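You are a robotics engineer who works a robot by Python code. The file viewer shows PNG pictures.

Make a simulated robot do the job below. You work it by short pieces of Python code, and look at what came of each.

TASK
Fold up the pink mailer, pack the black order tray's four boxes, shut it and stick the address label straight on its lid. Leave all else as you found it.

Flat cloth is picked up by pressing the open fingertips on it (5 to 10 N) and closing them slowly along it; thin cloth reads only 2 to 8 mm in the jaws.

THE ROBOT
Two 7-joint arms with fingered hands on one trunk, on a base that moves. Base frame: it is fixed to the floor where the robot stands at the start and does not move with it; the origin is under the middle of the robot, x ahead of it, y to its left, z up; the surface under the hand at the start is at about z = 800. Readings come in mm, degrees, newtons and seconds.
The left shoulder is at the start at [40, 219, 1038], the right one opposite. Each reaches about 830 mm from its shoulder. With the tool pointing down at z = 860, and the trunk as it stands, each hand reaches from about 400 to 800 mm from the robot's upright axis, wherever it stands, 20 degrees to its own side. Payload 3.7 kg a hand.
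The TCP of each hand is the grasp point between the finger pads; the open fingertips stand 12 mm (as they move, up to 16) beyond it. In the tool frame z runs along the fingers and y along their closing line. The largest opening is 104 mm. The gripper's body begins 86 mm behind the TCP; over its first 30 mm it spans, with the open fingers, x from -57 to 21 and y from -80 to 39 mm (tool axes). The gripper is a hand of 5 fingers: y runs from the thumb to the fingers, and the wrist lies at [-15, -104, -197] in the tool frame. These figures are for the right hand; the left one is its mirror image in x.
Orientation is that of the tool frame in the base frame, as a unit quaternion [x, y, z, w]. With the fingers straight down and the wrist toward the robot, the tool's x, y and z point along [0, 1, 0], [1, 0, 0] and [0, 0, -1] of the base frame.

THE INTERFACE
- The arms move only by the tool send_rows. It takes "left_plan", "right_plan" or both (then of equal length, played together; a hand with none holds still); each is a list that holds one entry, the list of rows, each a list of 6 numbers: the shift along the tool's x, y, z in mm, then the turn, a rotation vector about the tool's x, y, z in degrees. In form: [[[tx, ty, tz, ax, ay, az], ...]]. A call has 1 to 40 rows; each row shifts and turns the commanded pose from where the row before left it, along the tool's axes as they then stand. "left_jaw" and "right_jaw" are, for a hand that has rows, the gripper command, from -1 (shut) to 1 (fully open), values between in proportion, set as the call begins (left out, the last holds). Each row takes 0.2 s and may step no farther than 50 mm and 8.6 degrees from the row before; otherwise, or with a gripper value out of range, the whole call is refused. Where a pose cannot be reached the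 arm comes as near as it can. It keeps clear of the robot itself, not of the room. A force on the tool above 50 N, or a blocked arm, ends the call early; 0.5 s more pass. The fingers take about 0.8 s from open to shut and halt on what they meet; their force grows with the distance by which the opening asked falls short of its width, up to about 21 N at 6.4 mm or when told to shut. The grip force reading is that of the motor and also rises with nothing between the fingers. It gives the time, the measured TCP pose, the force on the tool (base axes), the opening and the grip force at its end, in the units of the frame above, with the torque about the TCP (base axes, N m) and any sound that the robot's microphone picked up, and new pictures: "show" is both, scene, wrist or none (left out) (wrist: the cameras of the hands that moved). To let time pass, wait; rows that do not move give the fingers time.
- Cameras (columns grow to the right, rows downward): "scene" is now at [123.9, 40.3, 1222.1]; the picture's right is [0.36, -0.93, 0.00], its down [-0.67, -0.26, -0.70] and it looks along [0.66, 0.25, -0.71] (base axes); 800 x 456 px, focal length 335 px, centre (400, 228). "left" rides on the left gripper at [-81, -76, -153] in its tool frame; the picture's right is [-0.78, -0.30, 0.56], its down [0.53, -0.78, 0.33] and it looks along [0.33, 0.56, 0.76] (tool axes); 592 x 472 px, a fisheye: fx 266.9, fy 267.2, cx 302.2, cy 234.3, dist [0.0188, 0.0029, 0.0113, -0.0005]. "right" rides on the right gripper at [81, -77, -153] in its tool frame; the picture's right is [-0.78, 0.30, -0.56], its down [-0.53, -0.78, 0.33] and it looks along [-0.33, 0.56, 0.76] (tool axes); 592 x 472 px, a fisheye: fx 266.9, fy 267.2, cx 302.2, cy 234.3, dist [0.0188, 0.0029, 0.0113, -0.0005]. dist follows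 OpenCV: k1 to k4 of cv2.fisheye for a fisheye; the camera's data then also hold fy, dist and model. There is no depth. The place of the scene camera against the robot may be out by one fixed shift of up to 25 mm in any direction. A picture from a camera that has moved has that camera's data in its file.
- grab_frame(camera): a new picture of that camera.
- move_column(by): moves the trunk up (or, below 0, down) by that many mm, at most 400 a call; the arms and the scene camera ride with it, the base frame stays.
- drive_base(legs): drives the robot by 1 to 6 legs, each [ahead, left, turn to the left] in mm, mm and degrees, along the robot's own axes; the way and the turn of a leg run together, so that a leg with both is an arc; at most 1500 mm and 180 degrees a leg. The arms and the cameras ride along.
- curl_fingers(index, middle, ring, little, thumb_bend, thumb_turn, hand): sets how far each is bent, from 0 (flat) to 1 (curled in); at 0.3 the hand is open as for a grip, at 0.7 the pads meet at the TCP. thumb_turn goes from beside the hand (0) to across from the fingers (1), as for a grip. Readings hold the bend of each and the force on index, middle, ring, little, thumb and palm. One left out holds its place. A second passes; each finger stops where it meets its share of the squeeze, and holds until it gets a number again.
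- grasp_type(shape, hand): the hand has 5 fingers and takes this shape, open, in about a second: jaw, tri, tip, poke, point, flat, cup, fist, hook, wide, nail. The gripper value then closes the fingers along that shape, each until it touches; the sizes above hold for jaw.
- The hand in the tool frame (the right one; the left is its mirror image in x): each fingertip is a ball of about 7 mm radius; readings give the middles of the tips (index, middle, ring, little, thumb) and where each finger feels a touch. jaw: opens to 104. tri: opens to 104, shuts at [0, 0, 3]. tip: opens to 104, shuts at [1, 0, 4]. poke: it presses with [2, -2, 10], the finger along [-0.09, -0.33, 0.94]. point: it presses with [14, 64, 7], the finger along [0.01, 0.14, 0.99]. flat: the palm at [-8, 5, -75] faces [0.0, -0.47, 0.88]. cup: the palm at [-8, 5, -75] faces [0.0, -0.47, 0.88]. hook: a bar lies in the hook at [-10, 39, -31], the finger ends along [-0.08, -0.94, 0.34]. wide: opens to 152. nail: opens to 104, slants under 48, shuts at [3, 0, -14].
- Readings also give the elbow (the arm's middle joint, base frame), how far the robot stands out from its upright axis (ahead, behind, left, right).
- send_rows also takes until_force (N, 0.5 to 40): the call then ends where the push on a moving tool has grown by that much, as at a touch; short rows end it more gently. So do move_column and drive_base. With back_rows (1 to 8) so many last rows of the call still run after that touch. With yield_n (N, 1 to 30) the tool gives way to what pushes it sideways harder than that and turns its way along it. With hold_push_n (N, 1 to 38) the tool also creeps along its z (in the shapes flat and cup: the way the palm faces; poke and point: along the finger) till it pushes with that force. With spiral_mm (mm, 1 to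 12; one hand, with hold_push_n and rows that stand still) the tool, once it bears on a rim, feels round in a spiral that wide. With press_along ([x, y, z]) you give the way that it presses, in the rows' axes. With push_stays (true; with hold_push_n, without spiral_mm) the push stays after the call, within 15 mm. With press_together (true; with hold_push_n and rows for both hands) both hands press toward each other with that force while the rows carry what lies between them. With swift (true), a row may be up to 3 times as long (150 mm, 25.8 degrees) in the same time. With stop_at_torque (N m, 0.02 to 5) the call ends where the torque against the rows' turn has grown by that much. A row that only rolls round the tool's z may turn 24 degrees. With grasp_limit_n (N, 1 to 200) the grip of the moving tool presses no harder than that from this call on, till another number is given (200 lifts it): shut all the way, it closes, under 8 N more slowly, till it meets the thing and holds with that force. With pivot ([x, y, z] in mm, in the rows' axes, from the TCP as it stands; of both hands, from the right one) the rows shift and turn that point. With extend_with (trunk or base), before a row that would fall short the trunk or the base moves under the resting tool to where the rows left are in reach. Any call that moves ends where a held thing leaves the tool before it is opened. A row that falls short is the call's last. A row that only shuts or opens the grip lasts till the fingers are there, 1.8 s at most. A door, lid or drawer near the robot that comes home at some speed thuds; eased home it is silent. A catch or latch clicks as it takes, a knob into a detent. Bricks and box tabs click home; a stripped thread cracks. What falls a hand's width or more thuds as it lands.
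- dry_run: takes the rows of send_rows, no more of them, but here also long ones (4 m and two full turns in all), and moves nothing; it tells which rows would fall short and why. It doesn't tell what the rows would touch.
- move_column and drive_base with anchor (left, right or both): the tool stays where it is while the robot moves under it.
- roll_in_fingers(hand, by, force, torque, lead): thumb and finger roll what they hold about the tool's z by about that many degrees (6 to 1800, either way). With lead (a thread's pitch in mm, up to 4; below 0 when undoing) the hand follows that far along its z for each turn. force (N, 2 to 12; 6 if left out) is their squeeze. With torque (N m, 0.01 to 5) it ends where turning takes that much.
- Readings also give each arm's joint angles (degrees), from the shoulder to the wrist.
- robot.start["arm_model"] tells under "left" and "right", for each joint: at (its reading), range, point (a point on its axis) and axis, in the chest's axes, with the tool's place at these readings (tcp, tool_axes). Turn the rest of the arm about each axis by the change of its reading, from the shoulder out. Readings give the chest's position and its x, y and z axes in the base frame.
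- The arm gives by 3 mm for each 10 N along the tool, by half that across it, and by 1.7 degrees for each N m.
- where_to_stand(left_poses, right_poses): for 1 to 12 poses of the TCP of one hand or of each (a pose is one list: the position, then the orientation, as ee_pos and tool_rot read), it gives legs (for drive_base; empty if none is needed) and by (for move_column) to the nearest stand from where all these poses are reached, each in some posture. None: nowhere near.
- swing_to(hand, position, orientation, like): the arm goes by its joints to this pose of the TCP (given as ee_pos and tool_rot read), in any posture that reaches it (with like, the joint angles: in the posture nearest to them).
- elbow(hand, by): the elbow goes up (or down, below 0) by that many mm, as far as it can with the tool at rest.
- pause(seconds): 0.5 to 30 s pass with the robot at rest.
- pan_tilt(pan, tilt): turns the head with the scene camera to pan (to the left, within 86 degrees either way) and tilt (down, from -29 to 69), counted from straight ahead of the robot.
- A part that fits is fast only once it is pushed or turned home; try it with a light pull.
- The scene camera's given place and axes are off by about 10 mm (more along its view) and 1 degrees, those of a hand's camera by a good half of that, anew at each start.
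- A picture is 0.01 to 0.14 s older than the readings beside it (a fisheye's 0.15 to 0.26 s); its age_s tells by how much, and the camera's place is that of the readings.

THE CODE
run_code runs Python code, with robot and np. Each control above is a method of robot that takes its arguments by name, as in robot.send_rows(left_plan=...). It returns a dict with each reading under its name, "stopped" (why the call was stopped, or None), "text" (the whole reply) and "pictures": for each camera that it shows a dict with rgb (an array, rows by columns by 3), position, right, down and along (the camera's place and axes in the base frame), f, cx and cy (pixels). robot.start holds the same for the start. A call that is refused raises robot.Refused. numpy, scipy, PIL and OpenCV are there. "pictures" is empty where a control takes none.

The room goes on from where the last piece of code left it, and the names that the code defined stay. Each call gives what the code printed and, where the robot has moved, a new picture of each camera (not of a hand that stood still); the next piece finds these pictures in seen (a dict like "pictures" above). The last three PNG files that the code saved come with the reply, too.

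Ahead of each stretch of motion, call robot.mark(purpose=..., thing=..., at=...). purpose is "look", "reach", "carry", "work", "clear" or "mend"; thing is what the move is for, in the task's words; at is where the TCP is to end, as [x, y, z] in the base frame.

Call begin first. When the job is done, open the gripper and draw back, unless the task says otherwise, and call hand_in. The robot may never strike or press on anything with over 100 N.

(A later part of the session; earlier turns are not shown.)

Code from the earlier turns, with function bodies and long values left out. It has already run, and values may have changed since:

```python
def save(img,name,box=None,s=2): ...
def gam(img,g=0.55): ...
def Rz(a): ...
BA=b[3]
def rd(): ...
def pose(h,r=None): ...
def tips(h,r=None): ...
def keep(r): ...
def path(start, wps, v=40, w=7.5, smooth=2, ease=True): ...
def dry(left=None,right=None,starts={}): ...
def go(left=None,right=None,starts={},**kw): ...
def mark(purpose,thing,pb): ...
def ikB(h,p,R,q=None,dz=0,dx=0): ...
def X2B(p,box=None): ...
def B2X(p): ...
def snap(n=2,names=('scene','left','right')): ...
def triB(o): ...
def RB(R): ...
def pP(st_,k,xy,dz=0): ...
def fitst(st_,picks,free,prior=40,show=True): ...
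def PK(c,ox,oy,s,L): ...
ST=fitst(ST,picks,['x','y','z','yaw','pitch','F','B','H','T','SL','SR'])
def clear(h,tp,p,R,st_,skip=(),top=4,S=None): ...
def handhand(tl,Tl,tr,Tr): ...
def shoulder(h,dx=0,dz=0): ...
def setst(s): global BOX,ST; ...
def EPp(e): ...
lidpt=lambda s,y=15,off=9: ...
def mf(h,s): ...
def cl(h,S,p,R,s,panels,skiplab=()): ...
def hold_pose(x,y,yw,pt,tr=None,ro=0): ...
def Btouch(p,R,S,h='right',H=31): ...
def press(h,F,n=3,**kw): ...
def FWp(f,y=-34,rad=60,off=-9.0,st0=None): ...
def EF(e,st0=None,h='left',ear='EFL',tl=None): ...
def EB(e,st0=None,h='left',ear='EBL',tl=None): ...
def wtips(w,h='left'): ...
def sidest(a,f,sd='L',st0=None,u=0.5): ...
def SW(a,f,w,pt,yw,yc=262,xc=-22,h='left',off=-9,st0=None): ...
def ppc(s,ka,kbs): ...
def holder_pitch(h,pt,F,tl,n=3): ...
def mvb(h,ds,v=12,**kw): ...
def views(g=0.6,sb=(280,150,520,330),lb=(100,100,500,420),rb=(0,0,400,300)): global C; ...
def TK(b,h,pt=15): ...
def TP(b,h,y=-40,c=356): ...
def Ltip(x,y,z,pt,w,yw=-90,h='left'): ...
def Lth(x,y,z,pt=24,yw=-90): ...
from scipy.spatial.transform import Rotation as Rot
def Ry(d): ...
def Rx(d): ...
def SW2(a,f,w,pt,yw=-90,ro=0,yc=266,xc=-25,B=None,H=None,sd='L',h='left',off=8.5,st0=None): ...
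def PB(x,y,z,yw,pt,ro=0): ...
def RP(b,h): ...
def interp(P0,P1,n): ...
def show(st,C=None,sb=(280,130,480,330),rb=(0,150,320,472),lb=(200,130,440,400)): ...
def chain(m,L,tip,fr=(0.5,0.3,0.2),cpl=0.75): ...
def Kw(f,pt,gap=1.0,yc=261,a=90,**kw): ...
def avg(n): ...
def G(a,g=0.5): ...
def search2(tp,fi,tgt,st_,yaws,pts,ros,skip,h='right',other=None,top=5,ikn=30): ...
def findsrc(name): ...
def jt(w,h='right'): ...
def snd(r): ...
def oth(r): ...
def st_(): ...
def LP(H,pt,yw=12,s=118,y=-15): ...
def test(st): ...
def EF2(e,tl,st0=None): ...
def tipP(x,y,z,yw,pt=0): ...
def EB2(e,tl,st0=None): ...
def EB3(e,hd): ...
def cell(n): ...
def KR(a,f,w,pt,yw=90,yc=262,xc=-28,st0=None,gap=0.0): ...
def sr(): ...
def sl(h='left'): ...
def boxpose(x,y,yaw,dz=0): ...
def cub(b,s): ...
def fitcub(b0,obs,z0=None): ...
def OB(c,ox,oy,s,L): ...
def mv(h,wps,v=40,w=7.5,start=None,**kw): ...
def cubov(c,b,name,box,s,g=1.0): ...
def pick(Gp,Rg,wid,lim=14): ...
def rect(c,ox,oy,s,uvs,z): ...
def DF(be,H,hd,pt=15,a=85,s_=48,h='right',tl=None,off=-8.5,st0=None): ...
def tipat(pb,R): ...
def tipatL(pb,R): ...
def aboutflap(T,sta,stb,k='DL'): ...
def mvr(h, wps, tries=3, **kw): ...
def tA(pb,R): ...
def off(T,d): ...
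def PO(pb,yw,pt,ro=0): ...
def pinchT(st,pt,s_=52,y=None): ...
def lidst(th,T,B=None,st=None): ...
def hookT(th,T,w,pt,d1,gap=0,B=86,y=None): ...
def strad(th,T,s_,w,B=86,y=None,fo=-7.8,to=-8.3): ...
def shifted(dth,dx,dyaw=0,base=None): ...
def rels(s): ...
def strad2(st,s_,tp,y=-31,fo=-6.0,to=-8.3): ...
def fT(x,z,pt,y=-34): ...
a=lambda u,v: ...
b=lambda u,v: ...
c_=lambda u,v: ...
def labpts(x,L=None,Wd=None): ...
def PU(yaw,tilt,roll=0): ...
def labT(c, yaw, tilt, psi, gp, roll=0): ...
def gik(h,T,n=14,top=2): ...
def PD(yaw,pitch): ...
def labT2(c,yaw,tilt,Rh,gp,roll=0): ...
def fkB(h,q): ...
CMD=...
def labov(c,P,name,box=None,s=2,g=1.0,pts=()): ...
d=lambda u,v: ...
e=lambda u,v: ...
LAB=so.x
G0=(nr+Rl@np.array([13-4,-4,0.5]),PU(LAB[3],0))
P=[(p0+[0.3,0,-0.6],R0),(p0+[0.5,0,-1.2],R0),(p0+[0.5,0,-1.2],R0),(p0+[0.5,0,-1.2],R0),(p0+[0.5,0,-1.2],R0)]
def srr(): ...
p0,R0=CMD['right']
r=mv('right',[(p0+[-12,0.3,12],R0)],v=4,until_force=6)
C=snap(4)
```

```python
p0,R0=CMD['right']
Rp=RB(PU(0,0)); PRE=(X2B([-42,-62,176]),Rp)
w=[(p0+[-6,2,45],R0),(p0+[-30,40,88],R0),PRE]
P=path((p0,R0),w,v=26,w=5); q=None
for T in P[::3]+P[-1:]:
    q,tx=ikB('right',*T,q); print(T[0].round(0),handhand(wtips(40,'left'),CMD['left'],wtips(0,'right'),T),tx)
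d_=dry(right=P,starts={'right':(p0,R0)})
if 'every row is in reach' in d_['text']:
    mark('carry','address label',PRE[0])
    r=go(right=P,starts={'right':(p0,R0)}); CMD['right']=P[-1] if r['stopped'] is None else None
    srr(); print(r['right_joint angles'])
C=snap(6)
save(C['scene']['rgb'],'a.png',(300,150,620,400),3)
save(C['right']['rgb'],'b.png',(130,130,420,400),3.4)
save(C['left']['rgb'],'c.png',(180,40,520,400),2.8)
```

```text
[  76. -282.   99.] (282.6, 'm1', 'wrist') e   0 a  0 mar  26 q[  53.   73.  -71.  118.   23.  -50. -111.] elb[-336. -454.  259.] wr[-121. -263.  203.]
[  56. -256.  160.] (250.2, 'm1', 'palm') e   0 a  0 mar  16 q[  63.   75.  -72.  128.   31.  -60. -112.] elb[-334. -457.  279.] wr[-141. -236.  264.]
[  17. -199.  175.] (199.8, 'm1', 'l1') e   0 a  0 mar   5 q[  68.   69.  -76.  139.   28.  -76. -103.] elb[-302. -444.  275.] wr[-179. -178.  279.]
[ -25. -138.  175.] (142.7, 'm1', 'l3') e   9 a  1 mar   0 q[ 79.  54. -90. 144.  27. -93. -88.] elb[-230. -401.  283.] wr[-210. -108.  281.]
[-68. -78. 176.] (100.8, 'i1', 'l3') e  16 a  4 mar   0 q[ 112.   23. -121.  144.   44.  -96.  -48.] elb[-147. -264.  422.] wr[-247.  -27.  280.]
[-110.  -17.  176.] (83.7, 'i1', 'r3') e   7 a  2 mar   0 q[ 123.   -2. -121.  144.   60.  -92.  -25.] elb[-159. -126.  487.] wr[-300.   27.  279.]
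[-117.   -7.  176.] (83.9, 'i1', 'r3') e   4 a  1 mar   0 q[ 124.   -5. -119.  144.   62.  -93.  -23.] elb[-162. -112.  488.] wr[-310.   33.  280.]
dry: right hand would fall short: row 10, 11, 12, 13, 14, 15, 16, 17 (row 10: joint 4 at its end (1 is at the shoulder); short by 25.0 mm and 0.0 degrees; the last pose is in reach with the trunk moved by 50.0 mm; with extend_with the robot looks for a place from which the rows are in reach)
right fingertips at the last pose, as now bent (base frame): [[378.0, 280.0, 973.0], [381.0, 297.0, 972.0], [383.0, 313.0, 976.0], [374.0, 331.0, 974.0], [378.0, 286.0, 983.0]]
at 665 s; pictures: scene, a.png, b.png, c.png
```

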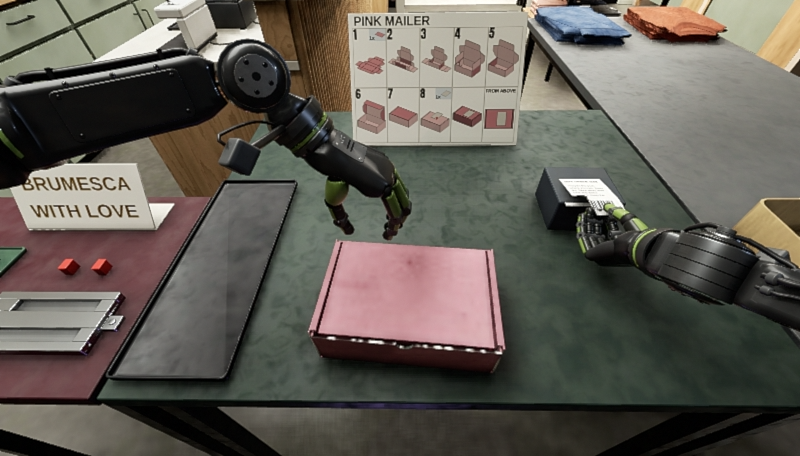

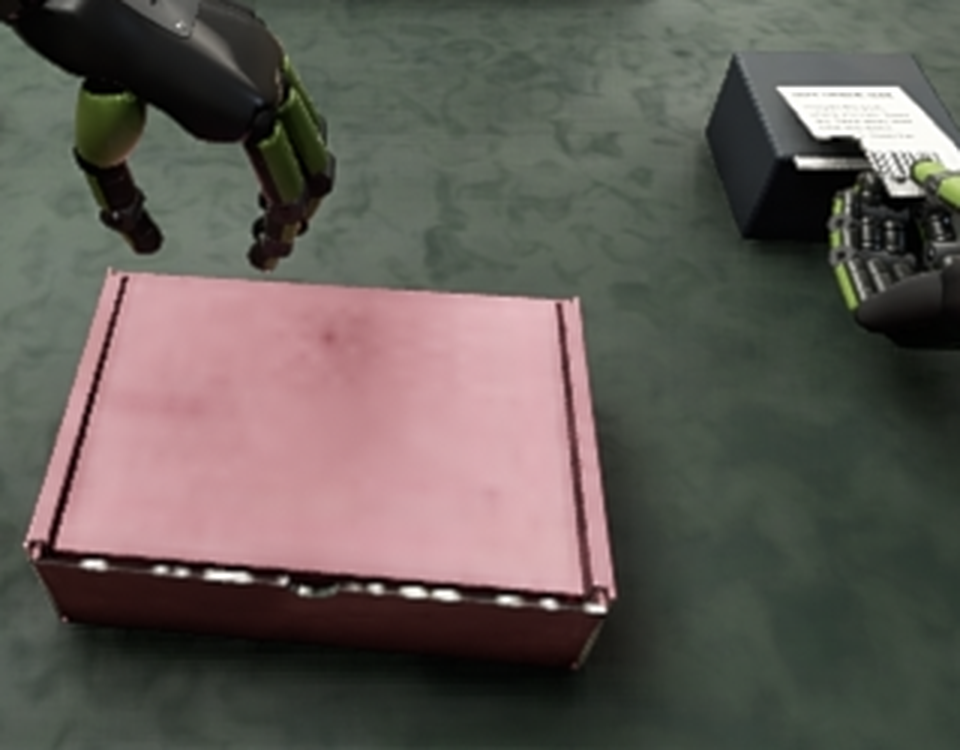

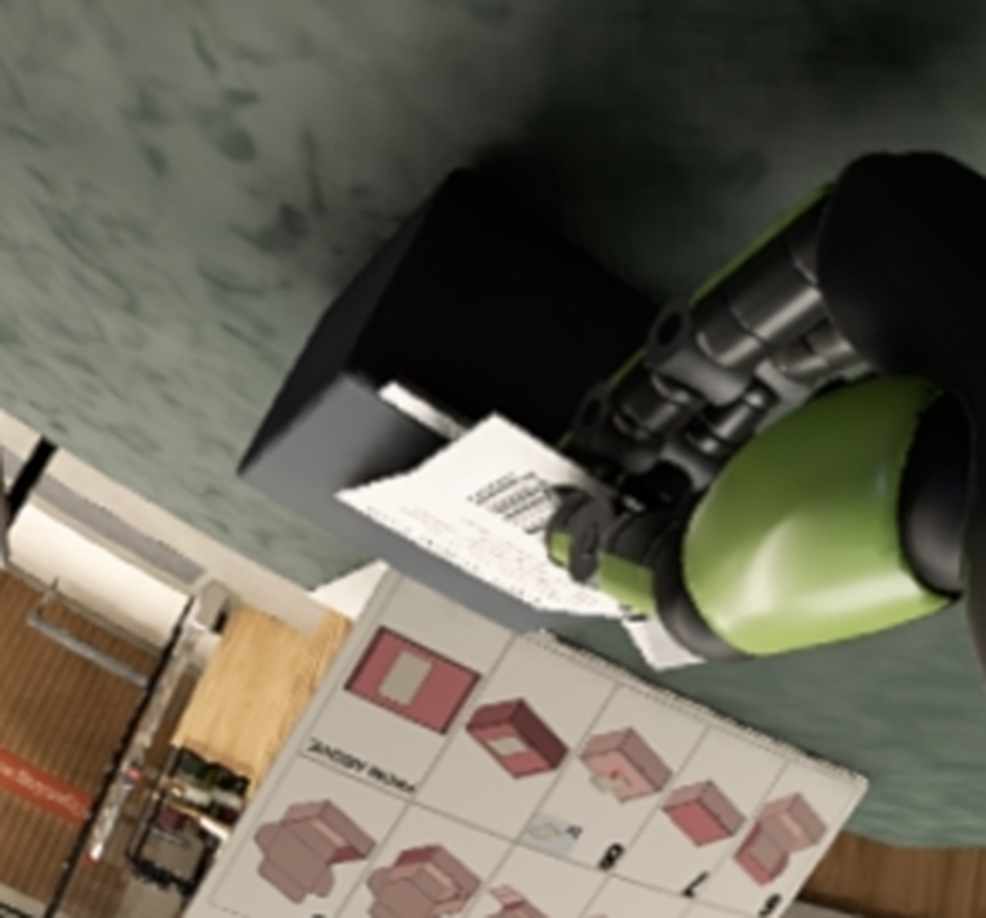

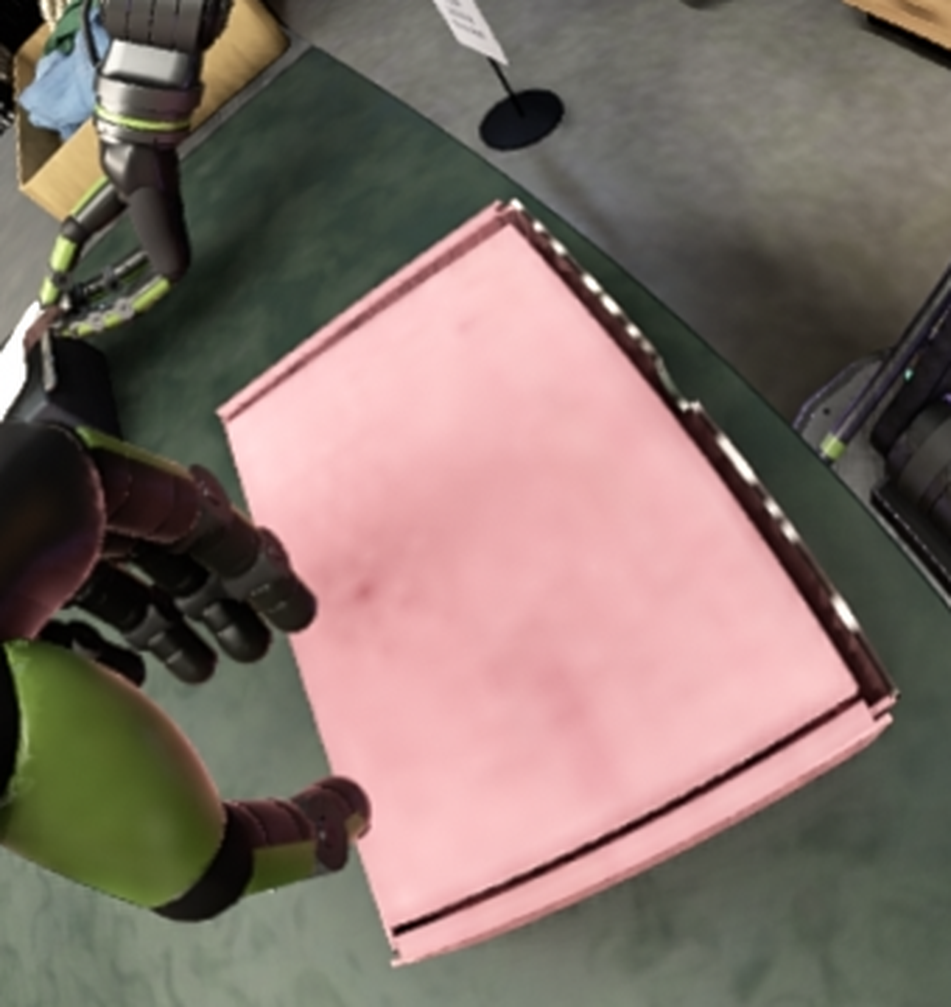

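```python
print(rd()['trunk travel left (down, up)'])
mark('carry','address label',pose('right')[0]+[0,0,90])
r=keep(robot.move_column(by=90)); CMD={}
srr(); print(pose('left')[0].round(0),r['trunk travel left (down, up)'],shoulder('right'))
C=snap(6)
save(C['scene']['rgb'],'a.png',(500,150,700,330),5)
save(C['right']['rgb'],'b.png',(130,130,420,400),3.4)
save(C['left']['rgb'],'c.png',(130,80,330,240),5)
p0,R0=pose('right'); PRE=(X2B([-42,-24,165]),RB(PU(0,12)))
P=path((p0,R0),[(np.array([20,-130,175.]),RB(PU(1,6))),PRE],v=26,w=5); q=None
for T in P[::3]+P[-1:]:
    q,tx=ikB('right',*T,q); print(T[0].round(0),handhand(wtips(40,'left'),pose('left'),wtips(0,'right'),T),tx)
dry(right=P+path(P[-1],[(X2B([-42,-24,102]),RB(PU(0,20))),(X2B([-75,-24,110]),RB(PU(0,20)))],v=26));
```

```text
[-360.0, 112.0]
None [] w 0.0 F [-0.7 -0.2 -0.1] [5.0, 2.7, 0.2, 0.0, 8.0, 0.0] [  78.7 -283.3  175.7] [[83.6, -289.6, 172.6], [82.5, -273.3, 172.1], [80.6, -256.0, 176.0], [69.1, -239.8, 173.5], [80.5, -283.3, 182.3]] [[6.2, -1.7, 3.4], [-10.0, -1.2, 2.9], None, None, [-0.2, -0.9, 1.3]]
[-22. 110. 238.] [-450.0, 22.0] [-426.8 -156.9  410.5]
[  74. -272.  176.] (269.9, 'm1', 'wrist') e   0 a  0 mar  25 q[  52.   71.  -72.  119.   21.  -52. -108.] elb[-328. -451.  341.] wr[-121. -251.  282.]
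[  47. -202.  175.] (205.7, 'm1', 'palm') e   0 a  0 mar  17 q[  55.   63.  -76.  127.   19.  -69. -103.] elb[-290. -430.  321.] wr[-143. -178.  291.]
[  20. -132.  175.] (147.6, 'm1', 'palm') e   0 a  0 mar  13 q[ 61.  51. -84. 131.  19. -85. -94.] elb[-236. -390.  309.] wr[-164. -105.  299.]
[-27. -74. 172.] (112.9, 'm2', 'l3') e   0 a  0 mar   9 q[ 71.  39. -97. 135.  22. -97. -80.] elb[-181. -338.  321.] wr[-206.  -46.  303.]
[-74. -17. 168.] (91.4, 'i3', 'l3') e   0 a  0 mar   8 q[  91.   17. -117.  136.   37.  -99.  -51.] elb[-118. -232.  404.] wr[-248.   12.  306.]
[-114.   31.  165.] (99.1, 'i3', 't3') e   0 a  0 mar  11 q[ 100.   -2. -120.  133.   51.  -95.  -34.] elb[-113. -130.  453.] wr[-284.   61.  308.]
[-114.   31.  165.] (99.1, 'i3', 't3') e   0 a  0 mar  11 q[ 100.   -2. -120.  133.   51.  -95.  -34.] elb[-113. -129.  453.] wr[-284.   61.  308.]
dry: every row is in reach
right fingertips at the last pose, as now bent (base frame): [[352.0, 324.0, 906.0], [355.0, 340.0, 905.0], [358.0, 356.0, 909.0], [349.0, 375.0, 912.0], [355.0, 329.0, 916.0]]
at 667 s; pictures: scene, right, left, a.png, b.png, c.png
```

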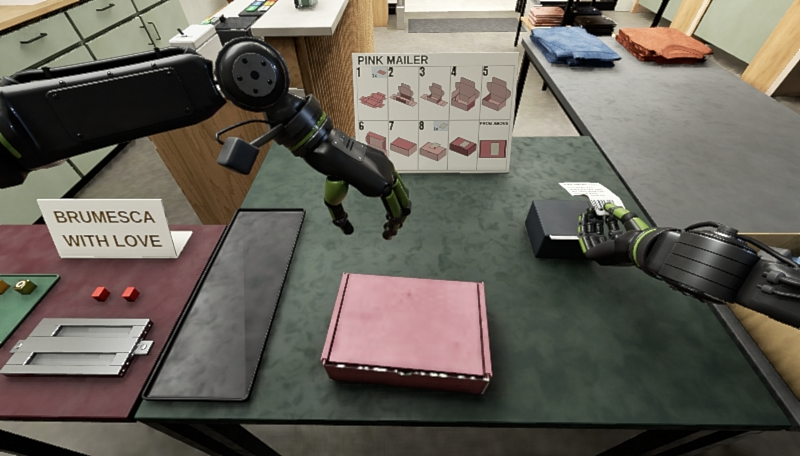

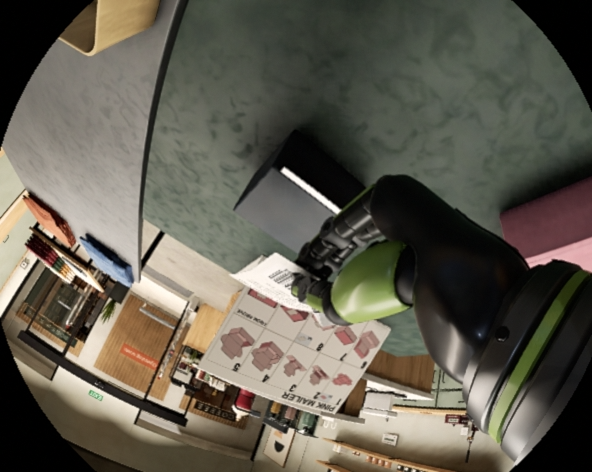

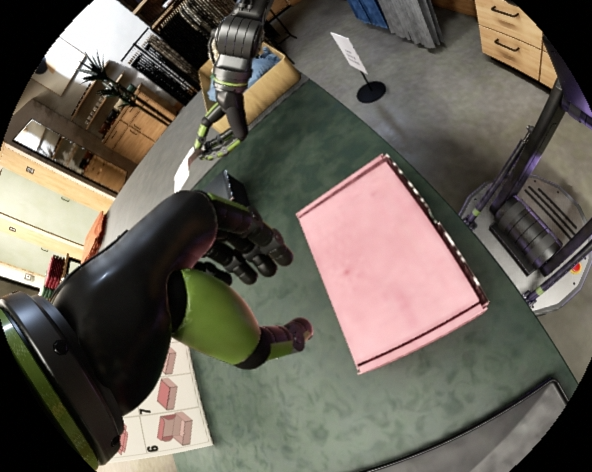

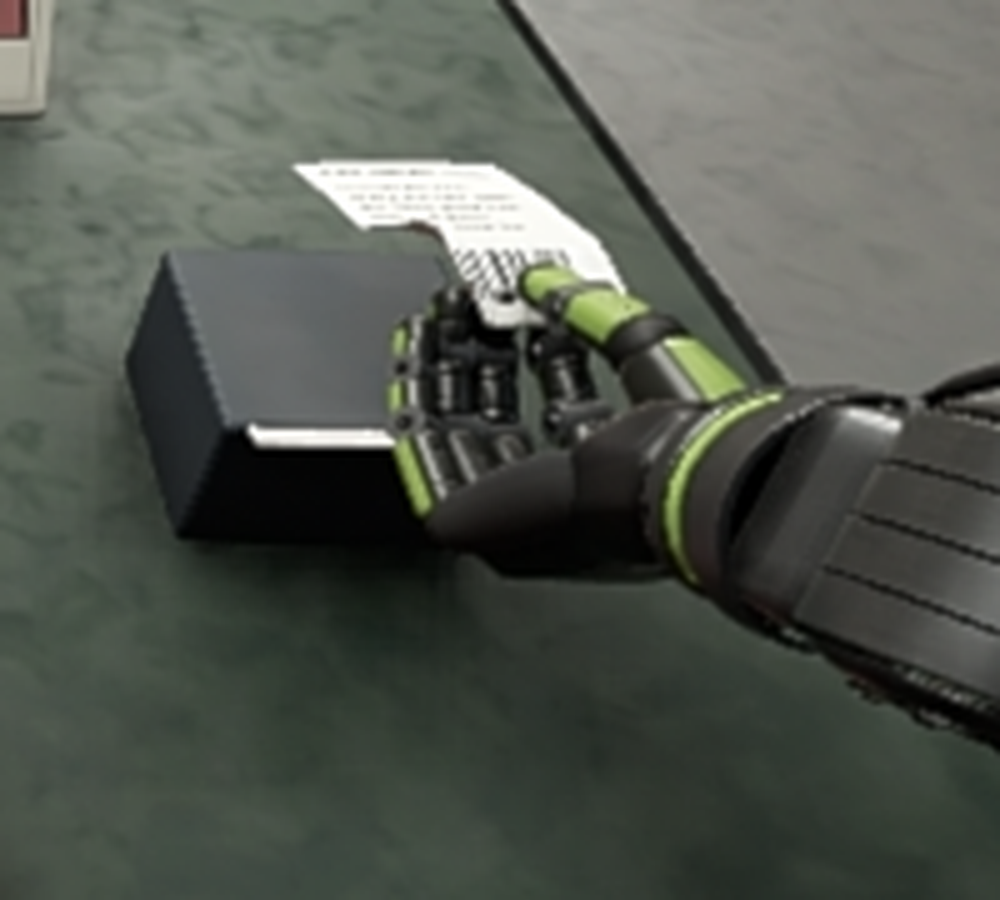

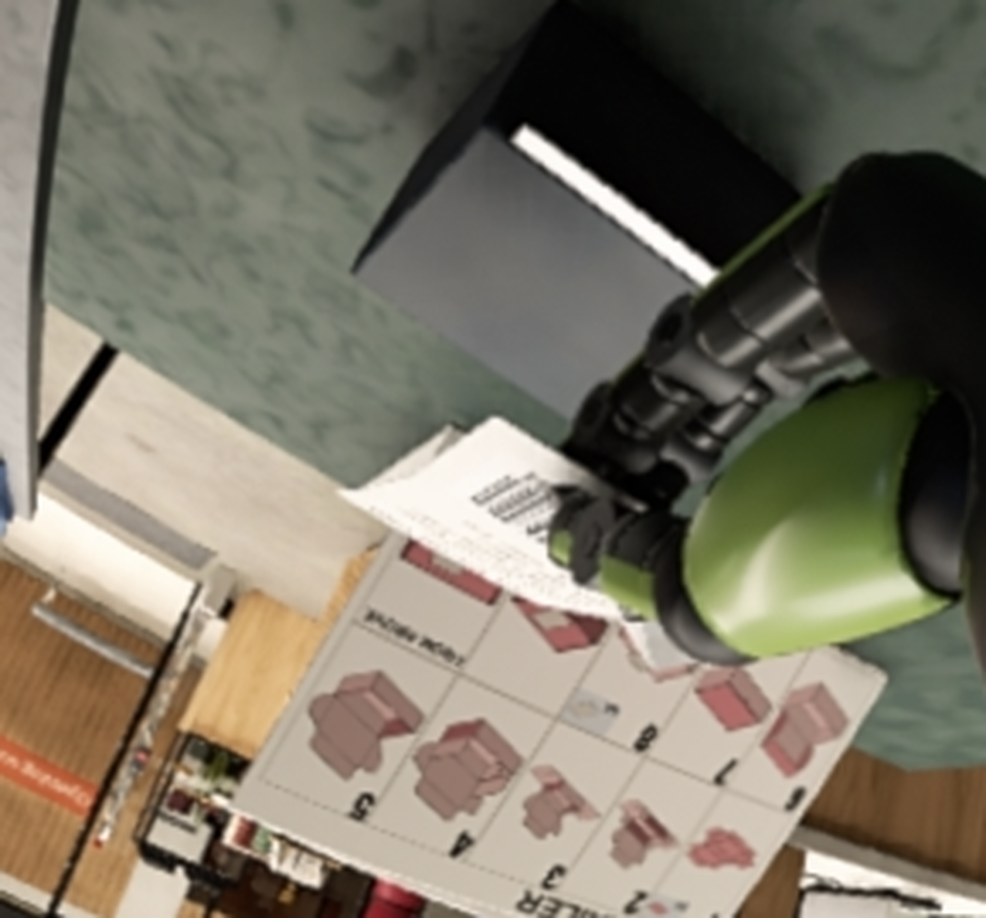

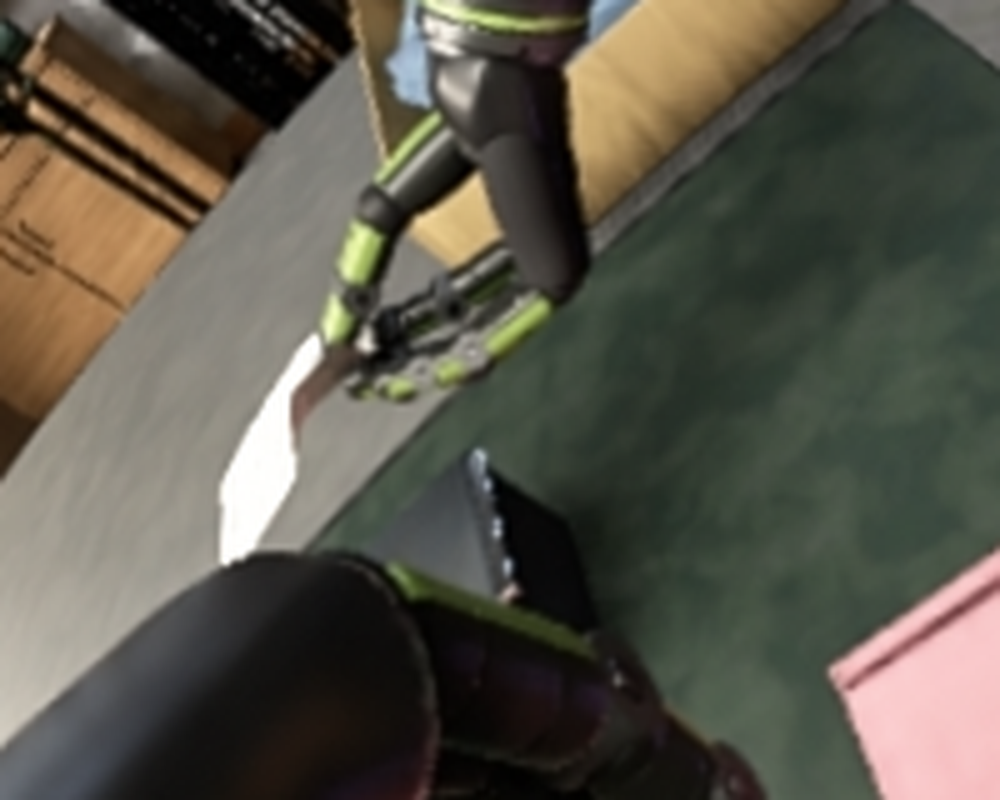

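```python
PRE=(X2B([-44,-24,148]),RB(PU(0,12)))
P=path((p0,R0),[(np.array([20,-130,168.]),RB(PU(1,6))),PRE],v=26,w=5)
WAIT=PO([48,72,165],-90,0); PL=path(pose('left'),[WAIT],v=5)
mark('carry','address label',PRE[0])
r=go(left=PL,right=P); CMD={'right':P[-1],'left':PL[-1]} if r['stopped'] is None else {}
srr(); print(r['right_joint angles'],B2X(pose('right')[0]).round(1),Rot.from_matrix(pose('right')[1]@PRE[1].T).as_rotvec(degrees=True).round(1))
r=keep(robot.pause(seconds=0.5))
C=snap(10)
save(C['scene']['rgb'],'a.png',(300,210,520,400),4.5)
save(C['right']['rgb'],'b.png',(130,130,420,400),3.4)
save(C['left']['rgb'],'c.png',(230,60,520,400),2.9)
```

```text
None [] w 0.0 F [0.3 0.  0.6] [5.0, 3.1, 0.1, 0.0, 8.0, 0.1] [-116.5   32.3  148.8] [[-112.6, 25.8, 144.7], [-113.0, 42.2, 144.5], [-113.3, 59.5, 148.7], [-124.3, 76.2, 148.6], [-113.4, 32.1, 154.9]] [[5.5, -1.0, 3.3], [-10.2, -1.1, 2.8], None, None, [-0.2, -1.2, 3.0]]
[70.2, 9.9, -105.4, 132.5, 29.2, -115.4, -57.9] [-44.5 -23.2 148.8] [-0.3 -0.2  0.5]
at 672 s; pictures: scene, right, left, a.png, b.png, c.png
```

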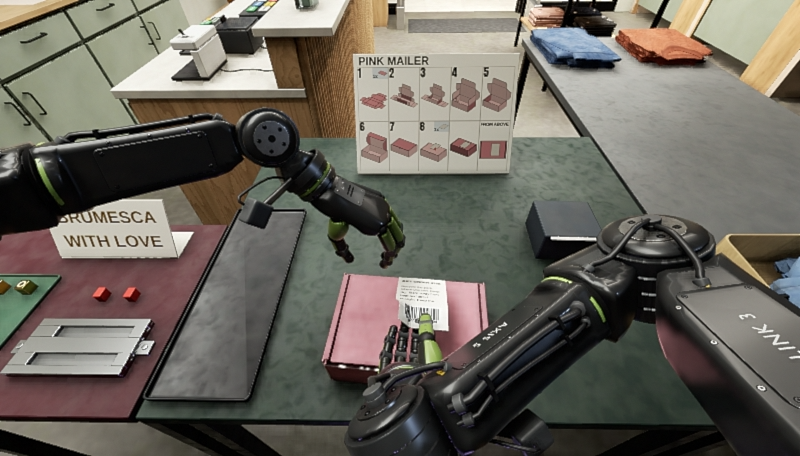

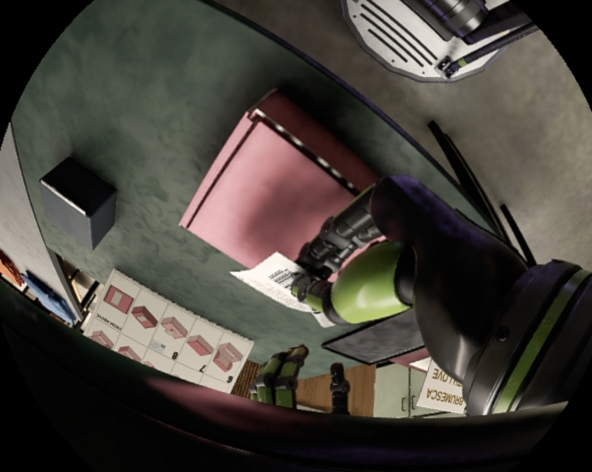

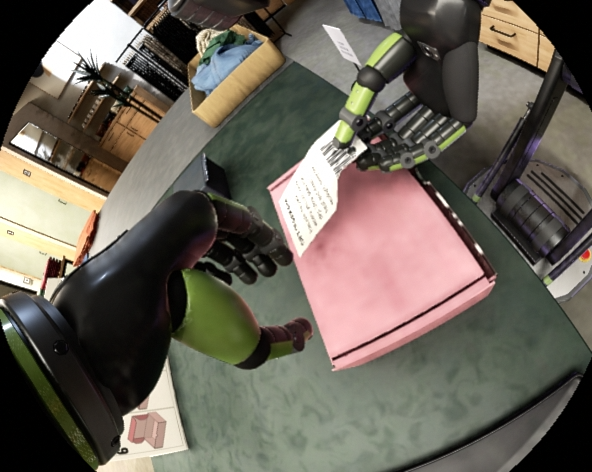

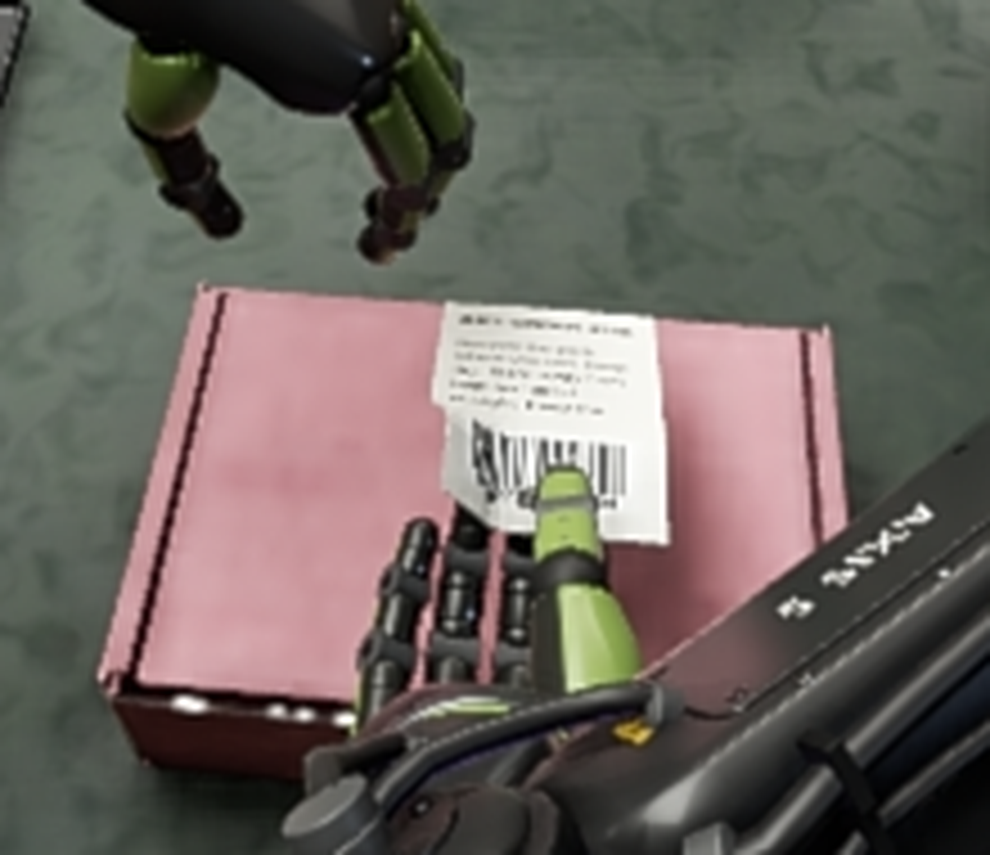

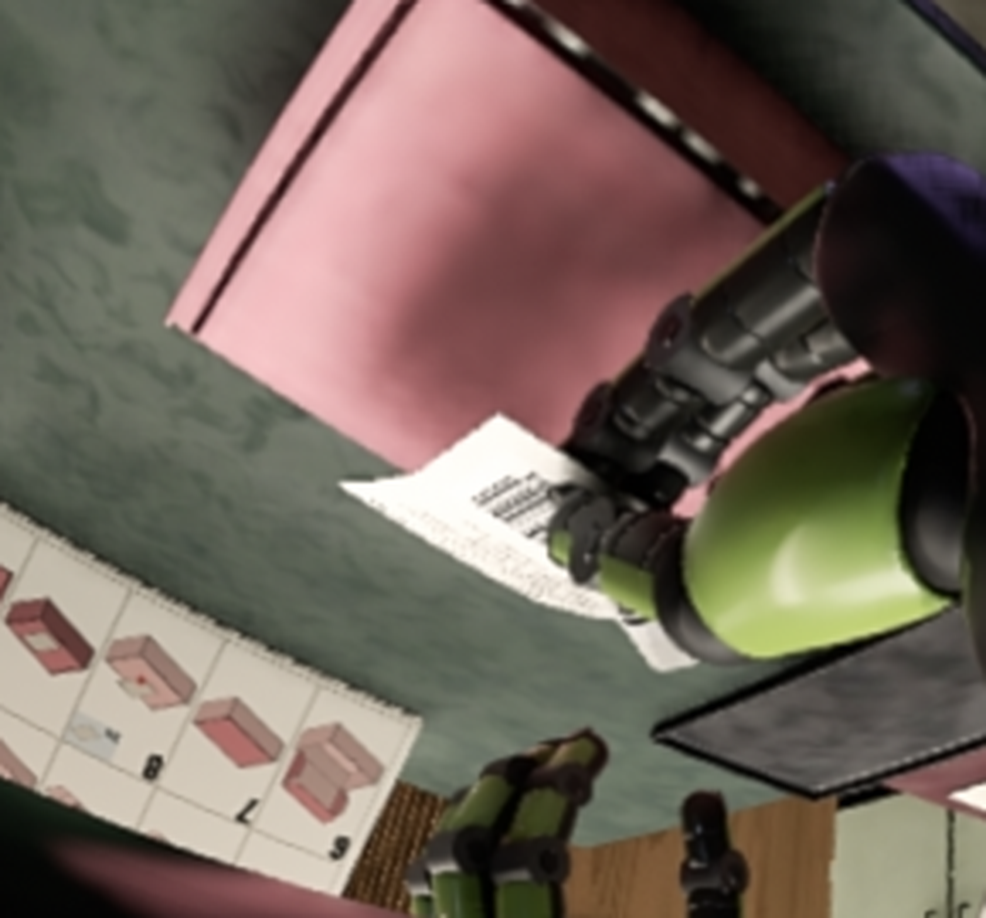

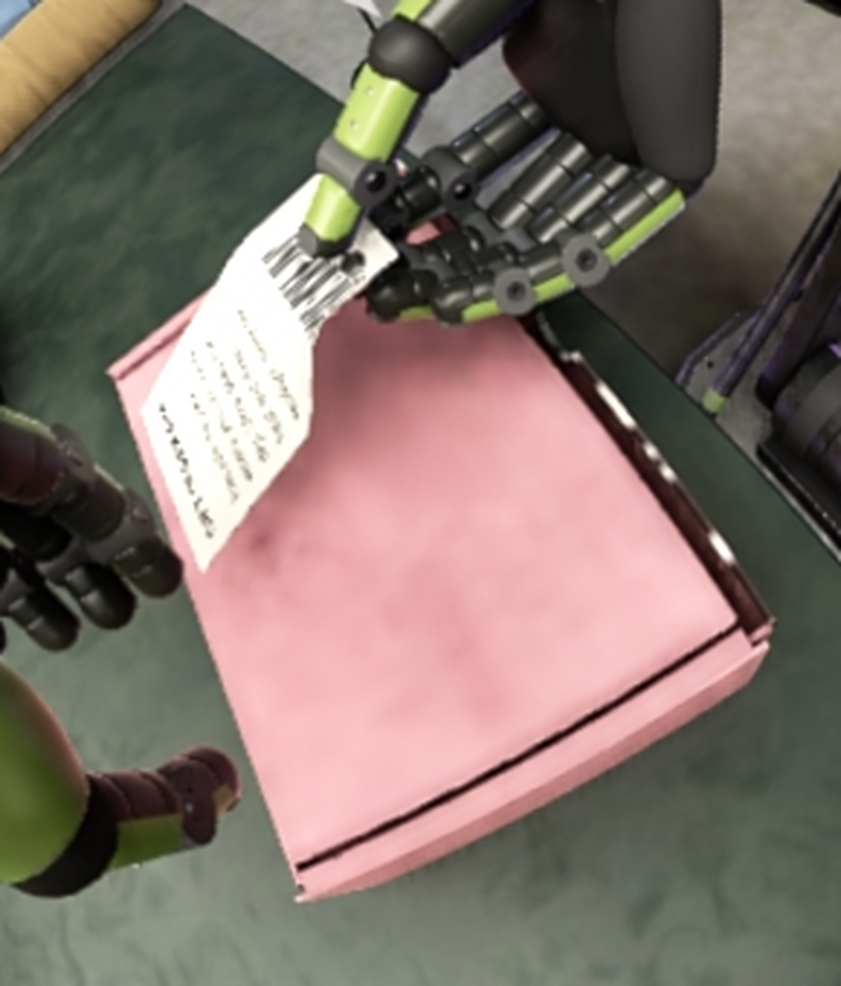

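```python
save(C['scene']['rgb'],'a.png',(385,268,460,340),13)
save(C['left']['rgb'],'c.png',(260,110,380,270),6)
sc=lambda u,v:(C['scene'],300+u/4.5,210+v/4.5); lf=lambda u,v:(C['left'],230+u/2.9,60+v/2.9); rt=lambda u,v:(C['right'],130+u/3.4,130+v/3.4)
print(findsrc('tri')[-1][1])
pk=PK(C['scene'],300,210,4.5,[('H',(313.3,113),(138,683)),('H',(161,113),(226,294)),('H',(161,-113),(801,334)),('base',(-80,123.5),(140,762))])
pk+=PK(C['left'],230,60,2.9,[('H',(313.3,113),(734,619)),('H',(161,113),(297,862)),('H',(161,-113),(120,382)),('F',(-158.8,121),(774,623))])
pk+=PK(C['right'],130,130,3.4,[('H',(161,-113),(200,334))])
s=fitst(ST,pk,['x','y','yaw','H'])
```

```text
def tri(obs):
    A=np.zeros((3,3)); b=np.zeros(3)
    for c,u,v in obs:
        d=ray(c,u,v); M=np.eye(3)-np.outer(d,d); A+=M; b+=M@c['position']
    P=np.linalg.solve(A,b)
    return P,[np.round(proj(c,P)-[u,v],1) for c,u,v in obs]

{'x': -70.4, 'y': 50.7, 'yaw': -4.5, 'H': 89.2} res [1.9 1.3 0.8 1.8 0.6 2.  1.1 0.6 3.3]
at 672 s; pictures: a.png, c.png
```

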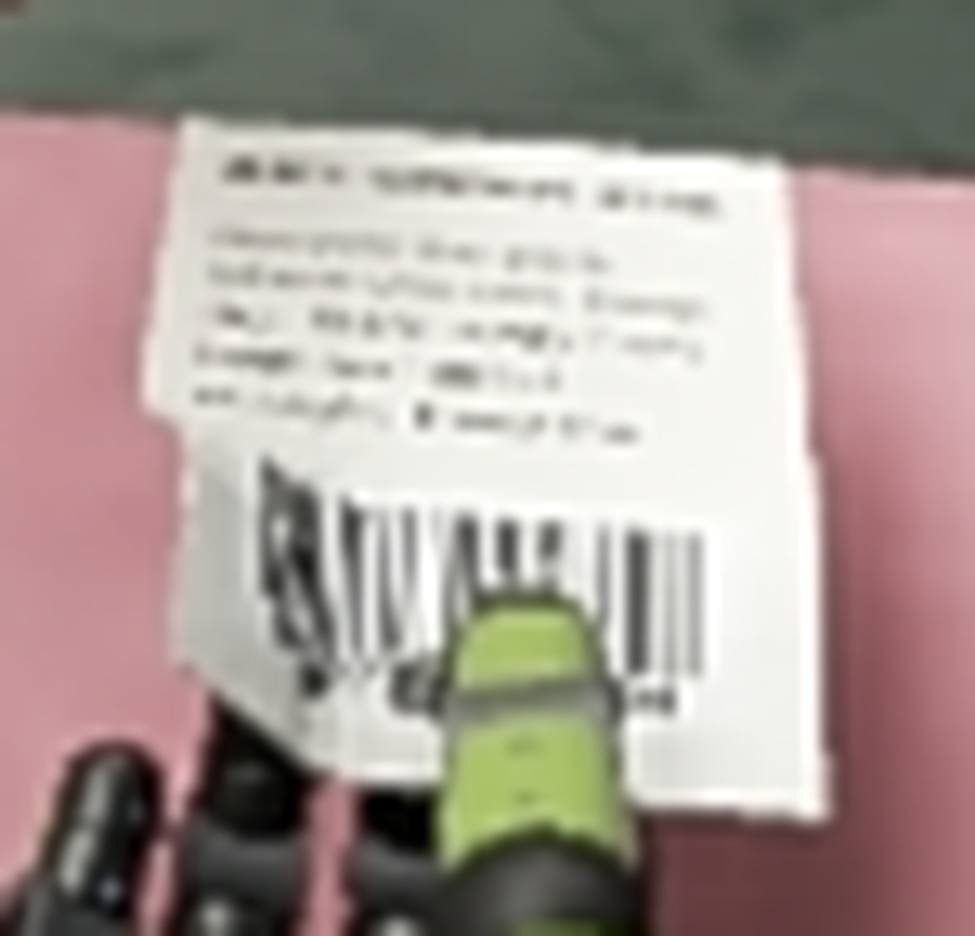

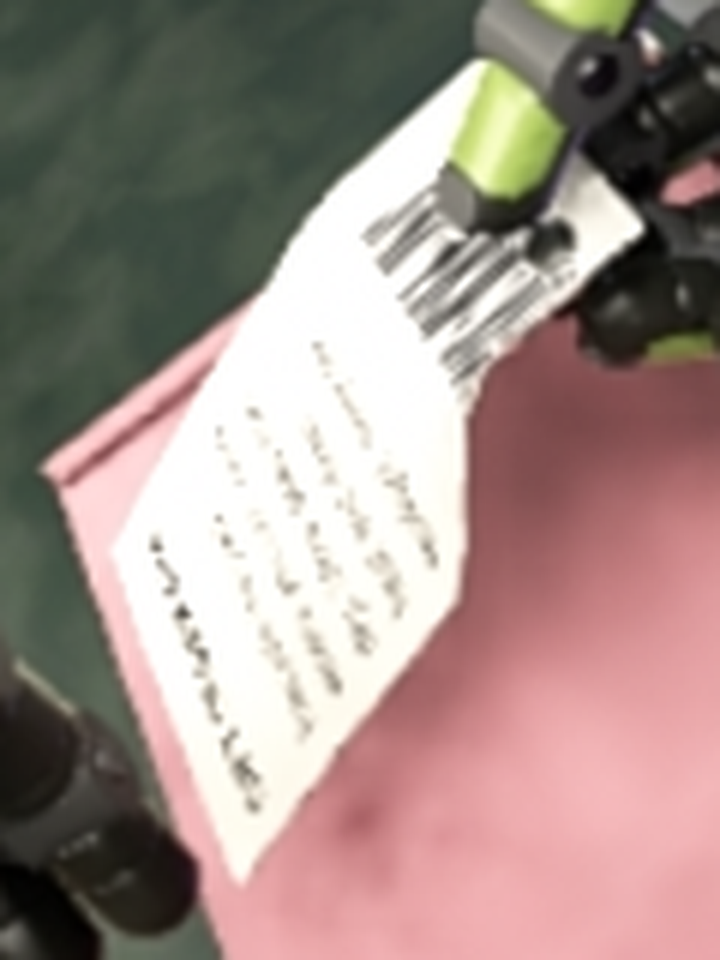

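```python
s['yaw']=-4.65; setst(s)
sc=lambda u,v:(C['scene'],385+u/13,268+v/13); lf=lambda u,v:(C['left'],260+u/6,110+v/6)
FLc,e1=triB([sc(183,117),lf(242,888)]); FRc,e2=triB([sc(786,160),lf(110,550),rt(340,484)]); FR2,e4=triB([sc(786,160),lf(110,550)]); NRc,e3=triB([sc(832,822),rt(499,413)]); NLc,e5=triB([sc(172,655),lf(648,225),rt(660,672)])
for n_,p_,e_ in (('FL',FLc,e1),('FR',FRc,e2),('FR2',FR2,e4),('NR',NRc,e3),('NL',NLc,e5)): print(n_,B2X(p_).round(1),e_)
v=B2X(FLc)-B2X(FR2); print('far edge yaw',np.degrees(np.arctan2(-v[0],v[1])).round(1),'roll',np.degrees(np.arctan2(v[2],v[1])).round(1),np.linalg.norm(v))
v=B2X(FRc)-B2X(NRc); print('right edge yaw',np.degrees(np.arctan2(v[1],v[0])).round(1),np.linalg.norm(v))
print('hand',B2X(pose('right')[0]).round(1), 'lid',[B2X(pP(ST,'H',xy,-1.6)).round(1) for xy in ((159.3,0),(313.3,0))])
```

```text
FL [ 52.8  24.3 120. ] [array([ 0. , -0.1]), array([ 0.2, -0. ])]
FR [ 55.  -53.4 114.6] [array([0.7, 0.8]), array([1.9, 1.3]), array([-1.8,  2.4])]
FR2 [ 53.9 -52.  119.1] [array([ 0.1, -0.3]), array([ 0.5, -0.1])]
NR [-49.7 -54.7 146.3] [array([ 0., -0.]), array([ 0.1, -0.1])]
NL [-46.6   8.9 171.6] [array([ 4.5, -2.3]), array([-6.7,  1.3]), array([15.5, -2.1])]
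far edge yaw 0.9 roll 0.7 76.31192596989935
right edge yaw 0.7 109.39340359185886
hand [-44.2 -22.  149. ] lid [array([77. ,  0. , 82.8]), array([-77. ,   0. ,  79.4])]
at 672 s; pictures: none, as the robot has not moved
```

```python
tC=np.array(rd()['right_fingertips'],float)
def LT(x,z,tilt,y=-27.3): return (X2B([x,y,z]),RB(PU(-0.8,tilt,-0.5)))
dC=B2X(CMD['right'][0])-B2X(pose('right')[0]); print(dC.round(1))
KP=[LT(-40,124,14),LT(-40.5,114,14),LT(-46,106,18),LT(-48,103,20)]; q=None
for T in KP+[LT(-75,108,20)]:
    q,tx=ikB('right',*T,q); print(clear('right',tC,*T,ST,[],3),tx[:100])
t40=wtips(40,'left'); PIN=PO([38,-19,94],-90,0)
print(handhand(t40,PIN,tC,KP[-1]),handhand(t40,PIN,wtips(25,'right'),KP[-1]),ikB('left',*PIN)[1])
dry(right=path(CMD['right'],KP+[LT(-75,108,20)],v=8,w=3),starts={'right':CMD['right']});
```

```text
[ 0.3 -0.9 -1. ]
[(8.5, 'F', 'm1'), (9.5, 'H', 'm1'), (10.2, 'T', 'm1')] e   0 a  0 mar  14 q[  87.    4. -121.  130.   41.  -99.  -40.] elb[-111. -156.  386.] wr[-276.   58
[(-0.5, 'F', 'm1'), (-0.1, 'H', 'm1'), (0.4, 'T', 'm1')] e   0 a  0 mar  15 q[  85.    4. -121.  129.   39.  -99.  -41.] elb[-112. -158.  374.] wr[-277.   58
[(-7.5, 'F', 'm1'), (-2.3, 'H', 'm2'), (-0.3, 'T', 'm2')] e   0 a  0 mar  15 q[  84.    6. -120.  129.   41.  -97.  -43.] elb[-113. -167.  368.] wr[-272.   58
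[(-5.8, 'F', 'm1'), (-4.3, 'H', 'm2'), (-3.2, 'T', 'm2')] e   0 a  0 mar  15 q[  83.    7. -119.  129.   42.  -96.  -45.] elb[-114. -172.  366.] wr[-268.   57
[(2.0, 'F', 'm2'), (8.3, 'H', 'm2'), (8.4, 'T', 'm2')] e   0 a  0 mar  12 q[  86.    1. -121.  132.   46.  -96.  -36.] elb[-111. -142.  383.] wr[-295.   60
(63.5, 'i3', 'i3') (59.5, 'i2', 't3') e   0 a  0 mar  45 q[ 65.  22. -78.  89.  87. -60. -36.] elb[-155.  387.  290.] wr[-11. 132. 291.]
dry: every row is in reach
right fingertips at the last pose, as now bent (base frame): [[351.0, 319.0, 904.0], [353.0, 335.0, 903.0], [357.0, 352.0, 908.0], [348.0, 370.0, 910.0], [354.0, 325.0, 914.0]]
at 672 s; pictures: scene
```

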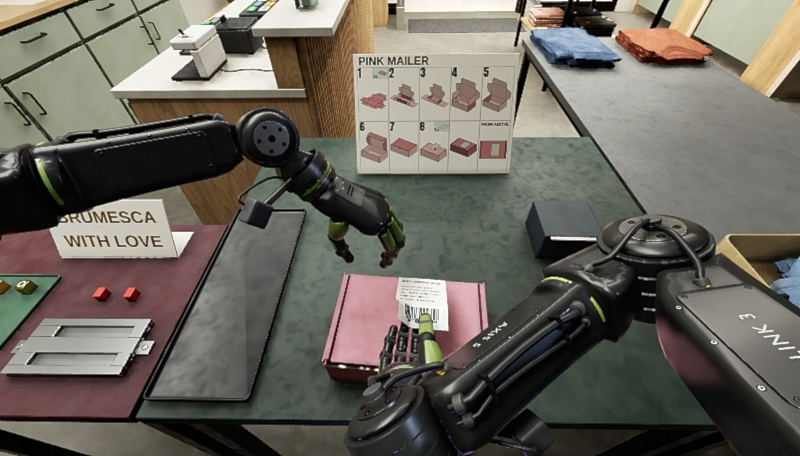

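```python
KP=[LT(-38.5,132,17),LT(-38.5,122,19),LT(-42,116,23),LT(-45,111,26)]
for T in KP: print(clear('right',tC,*T,ST,[],2),clear('right',wtips(12,'right'),*T,ST,[],1))
KP=[off(T,dC*[0,1,0.5]) for T in KP]
P=path(CMD['right'],KP,v=6,w=2.5); d_=dry(right=P,starts={'right':CMD['right']})
PL=path(CMD['left'],[PO([42,30,150],-90,0)],v=7)
if 'every row is in reach' in d_['text']:
    mark('carry','address label',KP[-1][0])
    r=go(left=PL,right=P,starts=CMD); CMD={'right':P[-1],'left':PL[-1]} if r['stopped'] is None else {}
srr(); print(r['right_joint angles'],B2X(pose('right')[0]).round(1),Rot.from_matrix(pose('right')[1]@KP[-1][1].T).as_rotvec(degrees=True).round(1))
C=snap(8)
TG=pP(ST,'H',[(159.3+77+59,19),(159.3+77+59,-57),(159.3+77-56,-57),(159.3+77-56,19)],-1.8)
labov(C['scene'],[TG],'a.png',(330,240,500,390),5.5)
labov(C['right'],[TG],'b.png',(130,130,420,400),3.4)
labov(C['left'],[TG],'c.png',(230,90,500,380),3.3)
```

```text
[(18.2, 'F', 'm1'), (19.5, 'H', 'm1')] [(11.7, 'F', 'm1')]
[(9.8, 'F', 'm1'), (11.1, 'H', 'm1')] [(3.2, 'F', 'm1')]
[(5.9, 'F', 'm1'), (9.8, 'H', 'm1')] [(0.6, 'F', 'm1')]
[(3.5, 'F', 'm1'), (6.7, 'H', 'm2')] [(-0.2, 'H', 'm2')]
dry: every row is in reach
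right fingertips at the last pose, as now bent (base frame): [[380.0, 312.0, 906.0], [382.0, 328.0, 906.0], [386.0, 345.0, 910.0], [377.0, 363.0, 914.0], [384.0, 318.0, 916.0]]
None [] w 0.0 F [ 0.1 -0.3  0.5] [4.9, 3.0, 0.1, 0.1, 8.1, 0.0] [-117.1   25.8  110.6] [[-114.4, 19.3, 105.7], [-114.6, 35.6, 105.7], [-113.6, 52.9, 109.9], [-124.0, 69.8, 112.6], [-112.6, 25.5, 115.8]] [[5.5, -1.3, 3.6], [-10.2, -1.0, 2.4], None, None, [0.0, -0.6, 2.9]]
[74.3, 14.0, -105.6, 128.9, 43.1, -100.8, -58.2] [-44.5 -28.6 110.6] [-0.5 -0.5  0.3]
at 674 s; pictures: scene, right, left, a.png, b.png, c.png
```

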